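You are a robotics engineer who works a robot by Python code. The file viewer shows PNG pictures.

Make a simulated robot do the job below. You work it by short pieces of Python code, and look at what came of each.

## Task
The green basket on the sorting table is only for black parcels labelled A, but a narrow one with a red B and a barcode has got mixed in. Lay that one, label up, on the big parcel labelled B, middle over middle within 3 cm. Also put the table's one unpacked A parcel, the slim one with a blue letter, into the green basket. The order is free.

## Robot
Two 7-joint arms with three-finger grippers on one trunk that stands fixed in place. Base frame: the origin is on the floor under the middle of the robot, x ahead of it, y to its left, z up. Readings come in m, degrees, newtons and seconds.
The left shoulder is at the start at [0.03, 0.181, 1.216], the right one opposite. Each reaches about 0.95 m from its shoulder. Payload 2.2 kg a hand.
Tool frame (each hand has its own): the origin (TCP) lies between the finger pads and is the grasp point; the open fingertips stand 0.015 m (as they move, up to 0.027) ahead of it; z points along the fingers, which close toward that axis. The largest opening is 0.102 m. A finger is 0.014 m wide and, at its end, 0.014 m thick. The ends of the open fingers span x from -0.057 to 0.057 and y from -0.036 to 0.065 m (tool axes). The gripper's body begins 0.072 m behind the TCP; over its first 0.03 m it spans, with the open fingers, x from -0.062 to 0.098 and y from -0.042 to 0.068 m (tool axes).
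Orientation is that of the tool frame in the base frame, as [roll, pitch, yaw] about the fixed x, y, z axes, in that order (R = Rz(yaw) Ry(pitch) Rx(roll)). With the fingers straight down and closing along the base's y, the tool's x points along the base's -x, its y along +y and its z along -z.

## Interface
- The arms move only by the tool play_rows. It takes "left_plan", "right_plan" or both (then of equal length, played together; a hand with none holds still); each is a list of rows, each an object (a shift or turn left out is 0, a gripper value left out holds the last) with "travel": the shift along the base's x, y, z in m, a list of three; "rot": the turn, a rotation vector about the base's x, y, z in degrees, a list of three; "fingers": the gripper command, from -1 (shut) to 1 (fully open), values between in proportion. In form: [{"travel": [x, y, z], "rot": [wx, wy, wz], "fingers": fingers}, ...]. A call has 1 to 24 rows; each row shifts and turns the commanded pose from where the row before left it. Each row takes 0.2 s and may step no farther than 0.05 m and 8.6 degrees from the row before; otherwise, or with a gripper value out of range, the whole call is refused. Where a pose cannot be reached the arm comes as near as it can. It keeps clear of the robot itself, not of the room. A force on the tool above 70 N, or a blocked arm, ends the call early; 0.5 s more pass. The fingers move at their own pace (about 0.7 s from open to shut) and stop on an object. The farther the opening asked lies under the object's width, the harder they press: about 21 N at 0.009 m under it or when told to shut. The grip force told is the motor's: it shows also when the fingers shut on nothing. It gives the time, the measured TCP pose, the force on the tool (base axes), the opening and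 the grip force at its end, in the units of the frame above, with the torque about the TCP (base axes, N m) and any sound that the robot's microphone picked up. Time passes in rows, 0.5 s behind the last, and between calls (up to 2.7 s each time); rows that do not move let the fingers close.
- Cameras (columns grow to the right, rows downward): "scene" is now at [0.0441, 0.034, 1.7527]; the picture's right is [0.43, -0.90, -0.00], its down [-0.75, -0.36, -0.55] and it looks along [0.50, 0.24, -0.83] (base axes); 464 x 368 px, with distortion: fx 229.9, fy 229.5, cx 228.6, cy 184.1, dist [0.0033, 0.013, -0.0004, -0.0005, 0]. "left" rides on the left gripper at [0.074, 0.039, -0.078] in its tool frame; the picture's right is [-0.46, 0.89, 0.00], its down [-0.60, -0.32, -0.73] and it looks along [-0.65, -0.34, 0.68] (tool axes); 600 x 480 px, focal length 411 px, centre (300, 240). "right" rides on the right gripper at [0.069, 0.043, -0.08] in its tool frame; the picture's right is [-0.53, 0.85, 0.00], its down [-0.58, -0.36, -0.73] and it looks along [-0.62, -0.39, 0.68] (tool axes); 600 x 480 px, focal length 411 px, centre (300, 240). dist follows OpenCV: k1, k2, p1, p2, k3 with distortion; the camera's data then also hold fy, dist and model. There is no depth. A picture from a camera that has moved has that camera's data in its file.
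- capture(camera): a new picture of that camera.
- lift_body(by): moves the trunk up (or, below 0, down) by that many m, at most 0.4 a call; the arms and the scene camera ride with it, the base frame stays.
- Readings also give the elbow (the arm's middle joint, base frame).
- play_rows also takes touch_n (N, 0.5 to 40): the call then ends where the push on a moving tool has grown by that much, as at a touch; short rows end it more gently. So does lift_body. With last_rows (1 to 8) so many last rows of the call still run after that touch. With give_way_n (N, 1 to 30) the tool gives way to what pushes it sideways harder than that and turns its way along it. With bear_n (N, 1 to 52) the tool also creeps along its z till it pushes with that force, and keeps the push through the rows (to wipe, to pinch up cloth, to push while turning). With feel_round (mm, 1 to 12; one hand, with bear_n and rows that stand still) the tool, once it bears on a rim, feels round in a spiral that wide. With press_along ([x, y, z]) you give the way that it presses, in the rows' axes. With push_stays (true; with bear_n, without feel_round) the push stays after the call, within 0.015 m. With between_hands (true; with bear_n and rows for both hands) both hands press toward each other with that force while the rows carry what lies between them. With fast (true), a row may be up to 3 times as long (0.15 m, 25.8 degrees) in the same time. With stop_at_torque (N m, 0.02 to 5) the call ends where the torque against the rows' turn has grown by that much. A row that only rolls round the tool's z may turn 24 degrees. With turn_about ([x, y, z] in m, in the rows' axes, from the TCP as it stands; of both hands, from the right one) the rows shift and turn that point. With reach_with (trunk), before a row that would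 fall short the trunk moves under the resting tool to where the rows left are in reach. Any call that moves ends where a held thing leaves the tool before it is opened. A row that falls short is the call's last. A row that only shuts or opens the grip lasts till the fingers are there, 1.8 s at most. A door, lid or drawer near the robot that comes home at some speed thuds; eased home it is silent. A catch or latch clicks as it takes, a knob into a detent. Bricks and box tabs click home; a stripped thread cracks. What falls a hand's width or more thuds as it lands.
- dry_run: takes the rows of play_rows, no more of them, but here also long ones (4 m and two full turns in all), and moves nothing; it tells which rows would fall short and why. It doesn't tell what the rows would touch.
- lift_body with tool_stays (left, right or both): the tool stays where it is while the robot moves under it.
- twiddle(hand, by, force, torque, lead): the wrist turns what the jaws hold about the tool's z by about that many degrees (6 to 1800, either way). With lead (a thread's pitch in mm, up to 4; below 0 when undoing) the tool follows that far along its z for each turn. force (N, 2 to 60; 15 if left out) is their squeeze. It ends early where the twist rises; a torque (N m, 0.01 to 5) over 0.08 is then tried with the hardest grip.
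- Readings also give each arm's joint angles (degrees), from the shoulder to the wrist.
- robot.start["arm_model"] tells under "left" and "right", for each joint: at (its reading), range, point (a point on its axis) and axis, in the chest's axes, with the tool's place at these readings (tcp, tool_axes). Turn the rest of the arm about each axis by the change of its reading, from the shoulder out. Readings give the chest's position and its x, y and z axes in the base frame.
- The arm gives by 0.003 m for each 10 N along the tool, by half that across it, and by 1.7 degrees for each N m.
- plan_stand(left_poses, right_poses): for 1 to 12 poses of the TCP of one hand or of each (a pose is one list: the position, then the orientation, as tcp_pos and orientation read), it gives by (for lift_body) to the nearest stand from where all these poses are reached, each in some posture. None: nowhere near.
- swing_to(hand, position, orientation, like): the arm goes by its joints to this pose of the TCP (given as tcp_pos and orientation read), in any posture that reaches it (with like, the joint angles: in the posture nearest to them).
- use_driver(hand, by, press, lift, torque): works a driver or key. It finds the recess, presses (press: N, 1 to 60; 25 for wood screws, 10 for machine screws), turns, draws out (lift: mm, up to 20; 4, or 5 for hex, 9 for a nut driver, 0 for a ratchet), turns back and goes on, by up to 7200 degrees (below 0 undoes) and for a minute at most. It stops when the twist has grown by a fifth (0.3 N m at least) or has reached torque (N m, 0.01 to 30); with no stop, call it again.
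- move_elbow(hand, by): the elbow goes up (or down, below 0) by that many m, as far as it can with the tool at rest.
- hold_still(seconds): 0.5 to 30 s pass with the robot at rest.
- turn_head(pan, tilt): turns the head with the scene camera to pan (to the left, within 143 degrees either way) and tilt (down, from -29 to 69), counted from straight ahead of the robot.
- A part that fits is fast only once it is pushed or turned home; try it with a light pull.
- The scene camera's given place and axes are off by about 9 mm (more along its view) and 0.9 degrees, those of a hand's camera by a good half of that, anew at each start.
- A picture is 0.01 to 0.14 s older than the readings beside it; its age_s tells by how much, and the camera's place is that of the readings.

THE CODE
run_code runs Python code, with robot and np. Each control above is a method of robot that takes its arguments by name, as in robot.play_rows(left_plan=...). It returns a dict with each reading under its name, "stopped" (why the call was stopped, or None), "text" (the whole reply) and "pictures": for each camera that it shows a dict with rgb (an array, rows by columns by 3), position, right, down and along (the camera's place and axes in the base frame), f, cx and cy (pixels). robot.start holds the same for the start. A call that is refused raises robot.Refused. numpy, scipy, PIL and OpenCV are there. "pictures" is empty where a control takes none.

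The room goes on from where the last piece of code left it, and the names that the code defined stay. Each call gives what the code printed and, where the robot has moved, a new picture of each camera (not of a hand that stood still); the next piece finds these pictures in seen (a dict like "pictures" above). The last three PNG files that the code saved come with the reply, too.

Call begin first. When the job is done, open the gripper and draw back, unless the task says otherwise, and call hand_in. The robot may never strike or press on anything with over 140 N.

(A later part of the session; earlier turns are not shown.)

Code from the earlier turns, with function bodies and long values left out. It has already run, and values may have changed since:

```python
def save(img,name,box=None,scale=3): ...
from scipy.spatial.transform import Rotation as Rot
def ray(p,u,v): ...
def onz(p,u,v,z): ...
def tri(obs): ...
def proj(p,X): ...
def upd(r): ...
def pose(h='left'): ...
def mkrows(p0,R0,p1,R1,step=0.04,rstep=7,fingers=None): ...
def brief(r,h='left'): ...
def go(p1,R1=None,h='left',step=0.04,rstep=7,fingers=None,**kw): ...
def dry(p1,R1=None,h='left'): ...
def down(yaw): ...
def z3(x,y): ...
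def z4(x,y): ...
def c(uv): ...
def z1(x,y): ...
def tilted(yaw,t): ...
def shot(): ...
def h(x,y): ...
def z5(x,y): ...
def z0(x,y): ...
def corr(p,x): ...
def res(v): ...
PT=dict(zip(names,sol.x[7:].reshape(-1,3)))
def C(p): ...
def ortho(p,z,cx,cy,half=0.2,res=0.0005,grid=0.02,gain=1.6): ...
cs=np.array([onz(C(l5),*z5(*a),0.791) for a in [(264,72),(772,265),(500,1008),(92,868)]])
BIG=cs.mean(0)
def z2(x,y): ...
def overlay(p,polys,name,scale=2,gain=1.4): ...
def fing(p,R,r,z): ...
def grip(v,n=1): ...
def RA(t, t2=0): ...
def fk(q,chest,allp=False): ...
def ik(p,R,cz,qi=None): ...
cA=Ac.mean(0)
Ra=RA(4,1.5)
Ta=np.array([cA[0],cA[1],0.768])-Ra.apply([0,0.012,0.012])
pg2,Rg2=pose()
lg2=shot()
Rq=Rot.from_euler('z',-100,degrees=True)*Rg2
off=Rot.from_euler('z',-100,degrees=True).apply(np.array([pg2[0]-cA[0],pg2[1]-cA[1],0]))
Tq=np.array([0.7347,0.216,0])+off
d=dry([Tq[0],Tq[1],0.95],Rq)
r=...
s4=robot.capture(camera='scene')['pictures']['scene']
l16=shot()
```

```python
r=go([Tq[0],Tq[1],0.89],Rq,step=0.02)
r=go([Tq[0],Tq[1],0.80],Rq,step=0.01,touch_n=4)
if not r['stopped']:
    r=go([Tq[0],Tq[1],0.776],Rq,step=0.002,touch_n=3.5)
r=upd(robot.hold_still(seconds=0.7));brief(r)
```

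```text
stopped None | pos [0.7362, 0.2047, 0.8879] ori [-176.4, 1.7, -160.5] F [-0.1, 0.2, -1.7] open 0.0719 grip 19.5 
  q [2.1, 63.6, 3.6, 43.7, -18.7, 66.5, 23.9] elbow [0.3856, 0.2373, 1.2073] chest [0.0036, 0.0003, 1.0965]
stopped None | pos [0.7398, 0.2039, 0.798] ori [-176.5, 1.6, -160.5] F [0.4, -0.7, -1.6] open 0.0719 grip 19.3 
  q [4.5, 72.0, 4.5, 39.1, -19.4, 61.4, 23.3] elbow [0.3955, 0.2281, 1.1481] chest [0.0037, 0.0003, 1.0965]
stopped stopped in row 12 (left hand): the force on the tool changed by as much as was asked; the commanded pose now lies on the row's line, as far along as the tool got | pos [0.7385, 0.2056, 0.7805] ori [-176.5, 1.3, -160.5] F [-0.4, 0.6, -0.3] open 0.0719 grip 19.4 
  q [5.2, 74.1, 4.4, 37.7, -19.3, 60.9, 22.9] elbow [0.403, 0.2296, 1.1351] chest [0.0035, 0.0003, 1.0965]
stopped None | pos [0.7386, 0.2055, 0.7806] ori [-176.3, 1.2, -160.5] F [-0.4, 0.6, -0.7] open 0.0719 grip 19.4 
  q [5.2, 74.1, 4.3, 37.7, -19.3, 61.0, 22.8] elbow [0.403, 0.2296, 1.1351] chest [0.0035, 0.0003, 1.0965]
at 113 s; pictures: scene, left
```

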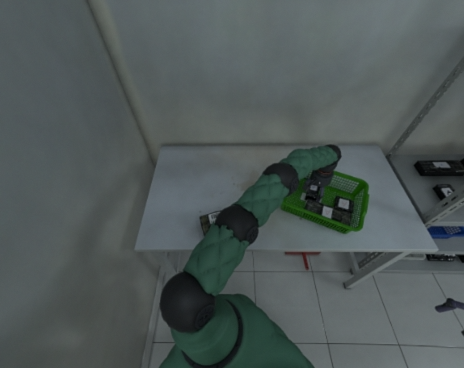

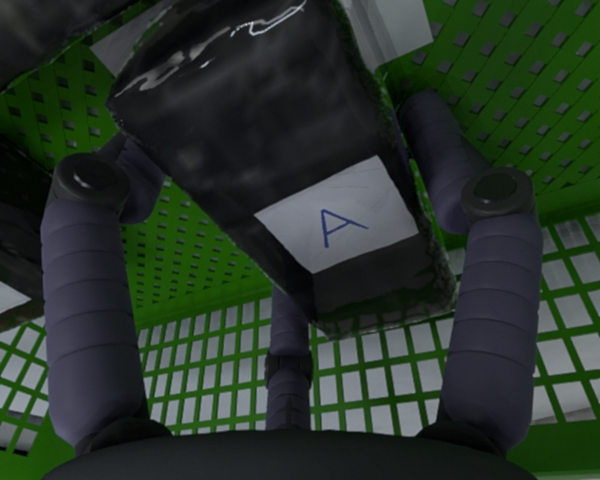

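```python
r=grip(0.5,2)
r=grip(0.8,3)
p,R=pose()
r=go([p[0],p[1],0.84],Rq,step=0.01,touch_n=5)
r=go([p[0],p[1],0.96],Rq,step=0.025)
r=go([0.62,0.19,0.99],tilted(30,20),fingers=1)
l17=shot()
overlay(l17,[([PT[k] for k in ('a1','a2','a3','a4')],(255,0,0)),([PT[k] for k in ('A1','A2','A3','A4')],(255,0,0)),([[0.8652,0.0866,0.8268],[0.7806,0.3353,0.8233]],(255,255,0))],'a.png')
```

```text
stopped None | pos [0.7384, 0.2055, 0.7805] ori [-176.6, 1.1, -160.5] F [-0.2, 1.0, 0.3] open 0.0747 grip 1.0 
  q [5.1, 74.3, 4.2, 37.5, -19.4, 61.2, 22.9] elbow [0.3982, 0.2325, 1.1337] chest [0.0035, 0.0003, 1.0965]
stopped None | pos [0.7385, 0.2052, 0.7807] ori [-176.6, 1.1, -160.5] F [-0.5, 0.2, 0.3] open 0.0903 grip 0.1 
  q [5.1, 74.4, 4.2, 37.4, -19.4, 61.4, 22.9] elbow [0.4031, 0.2292, 1.1366] chest [0.0035, 0.0002, 1.0965]
stopped None | pos [0.7368, 0.2054, 0.84] ori [-176.3, 1.4, -160.9] F [-0.3, -0.9, -0.2] open 0.0903 grip 0.1 
  q [3.6, 67.5, 4.6, 41.6, -18.7, 63.6, 23.0] elbow [0.3918, 0.237, 1.1774] chest [0.0034, 0.0002, 1.0965]
stopped None | pos [0.7402, 0.2079, 0.9635] ori [-176.7, 1.8, -160.4] F [0.0, -0.6, 0.5] open 0.0903 grip 0.2 
  q [0.1, 61.7, 0.5, 40.4, -18.0, 74.9, 23.2] elbow [0.3746, 0.2297, 1.2314] chest [0.0035, 0.0002, 1.0965]
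stopped None | pos [0.6211, 0.1917, 0.9893] ori [170.6, -17.7, -148.7] F [-0.4, -1.0, 0.1] open 0.1 grip 0.1 
  q [-2.2, 52.5, 4.3, 52.4, -17.0, 92.1, 38.1] elbow [0.3586, 0.2309, 1.2766] chest [0.0033, 0.0002, 1.0965]
at 121 s; pictures: scene, left, a.png
```

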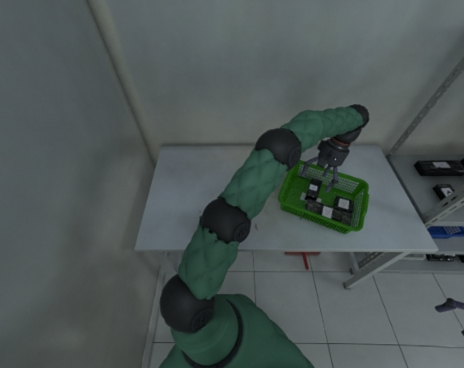

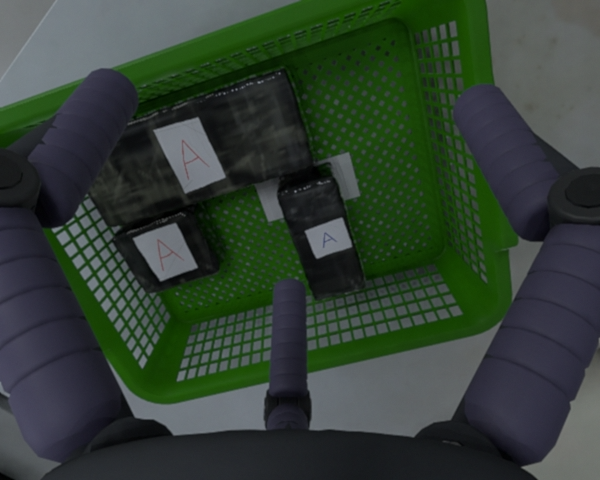

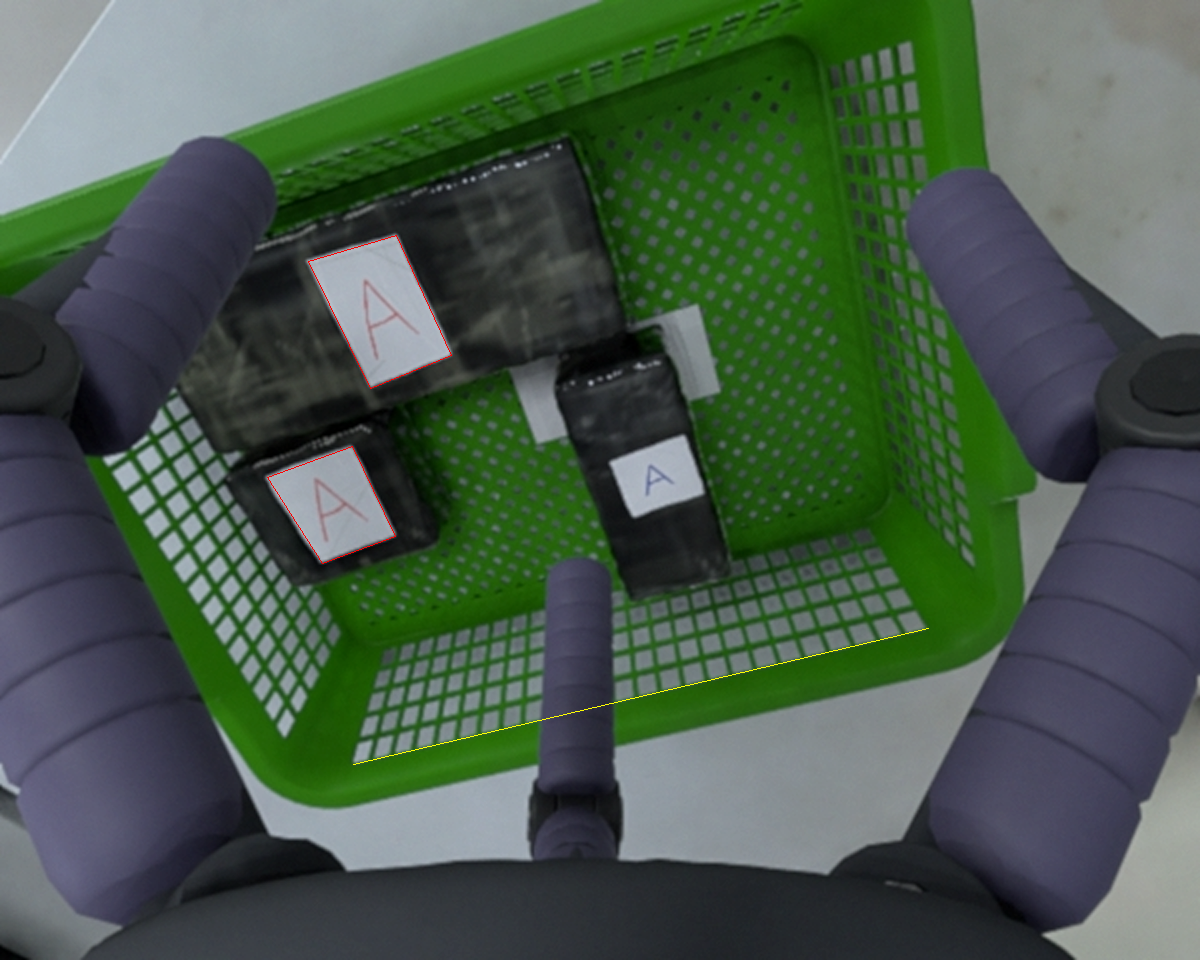

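```python
r=go([0.30,0.44,1.02],tilted(20,20))
l18=shot()
Nc=[[0.392,0.386,.833],[0.367,0.337,.833],[0.260,0.396,.833],[0.284,0.443,.833]]
overlay(l18,[(cs,(255,0,0)),(Nc,(0,255,255))],'a.png')
print('offset',np.array(Nc).mean(0)[:2]-BIG[:2])
r=go([0.37,0.47,1.08],down(0))
r=upd(robot.hold_still(seconds=2))
s5=robot.capture(camera='scene')['pictures']['scene'];save(s5['rgb'],'b.png',(130,120,430,270),4)
```

```text
stopped None | pos [0.2949, 0.4385, 1.0143] ori [170.5, -17.6, -158.5] F [0.4, -0.4, 0.0] open 0.1 grip 0.0 
  q [28.8, -2.7, 16.5, 107.9, -30.9, 69.2, 8.8] elbow [0.0935, 0.3346, 1.4259] chest [0.001, 0.0009, 1.0969]
offset [ 0.0041 -0.0014]
stopped None | pos [0.3719, 0.4681, 1.0823] ori [180.0, 0.1, -179.6] F [0.6, -0.2, -0.1] open 0.1 grip 0.1 
  q [29.9, -3.4, 10.6, 100.3, -19.4, 63.4, -22.2] elbow [0.0728, 0.3298, 1.4345] chest [0.0009, 0.001, 1.0969]
at 128 s; pictures: scene, left, a.png, b.png
```

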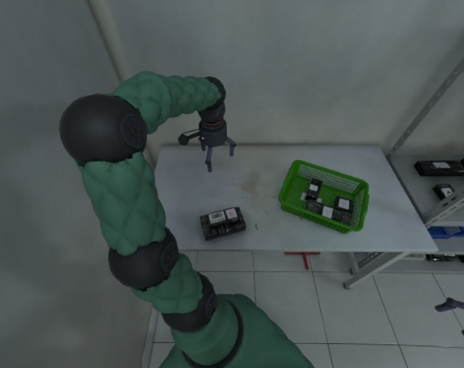

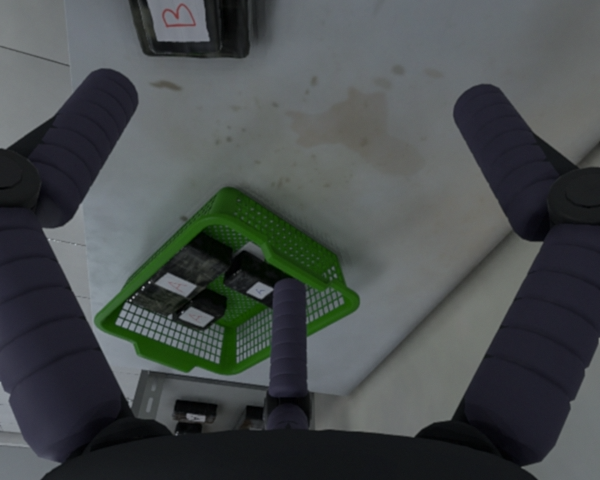

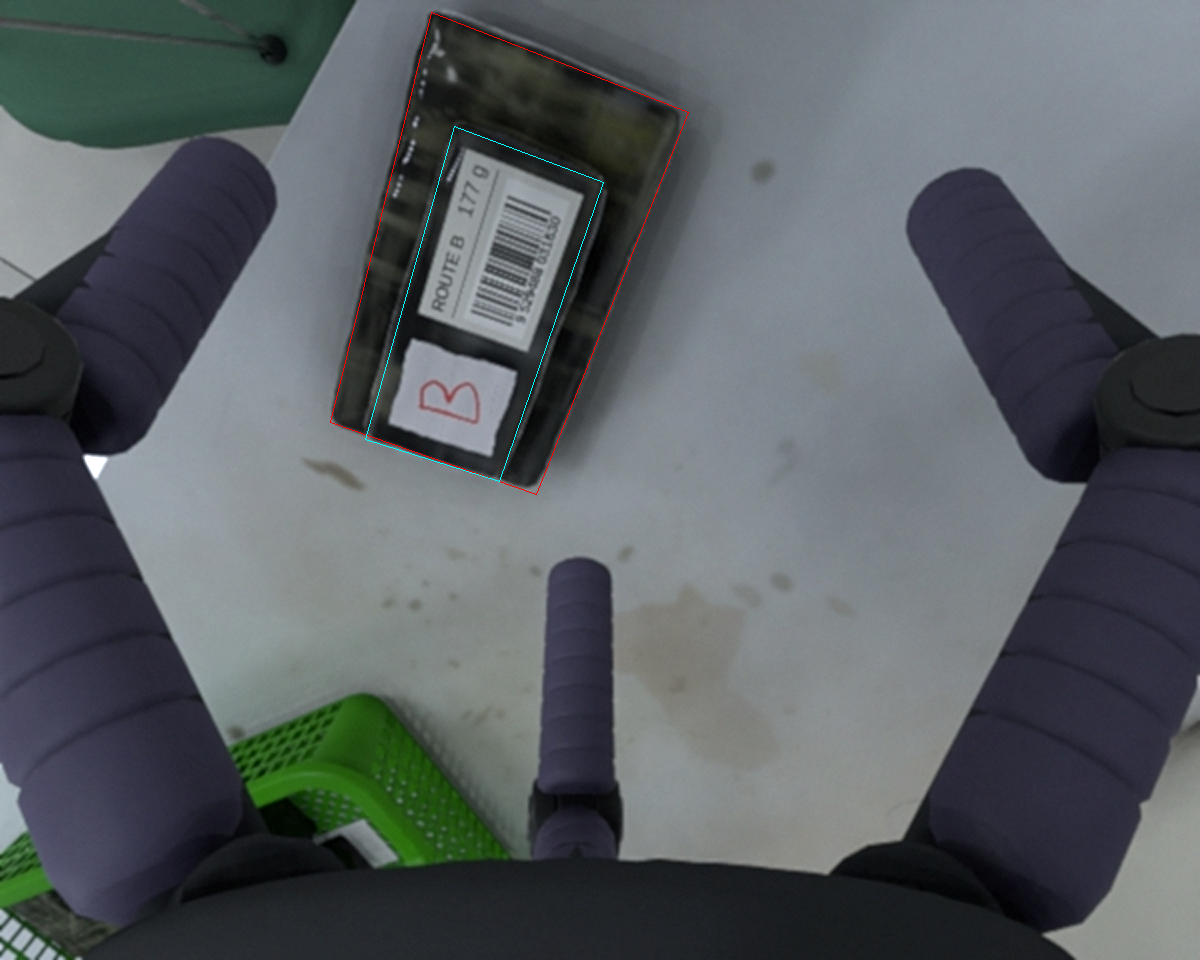

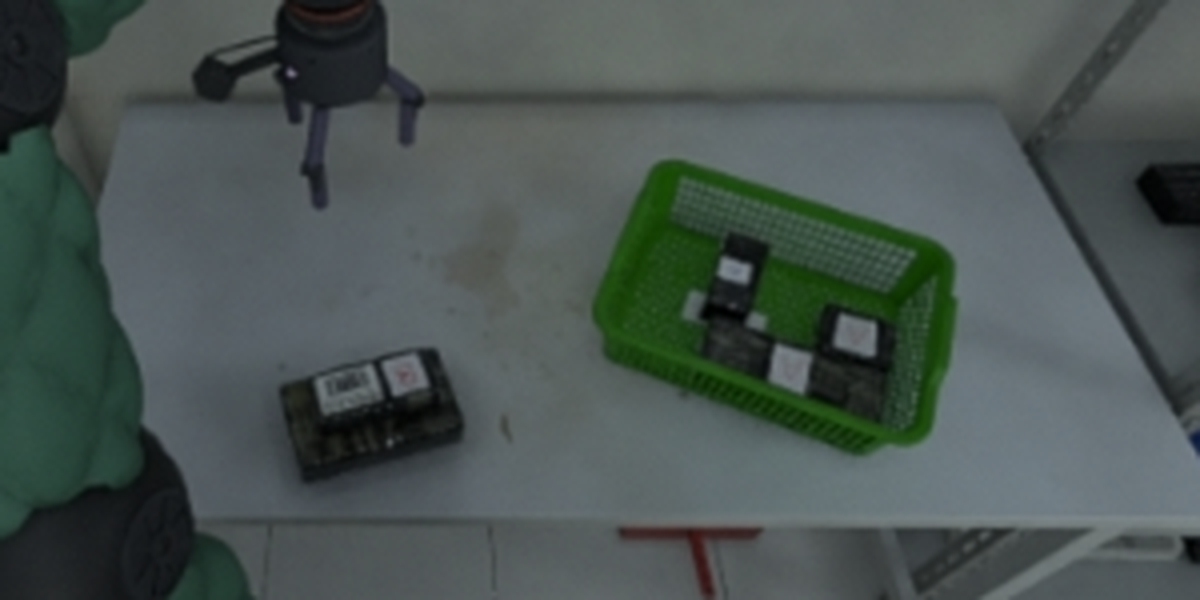

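Request:
hand_in()

```text
Handed in.
```

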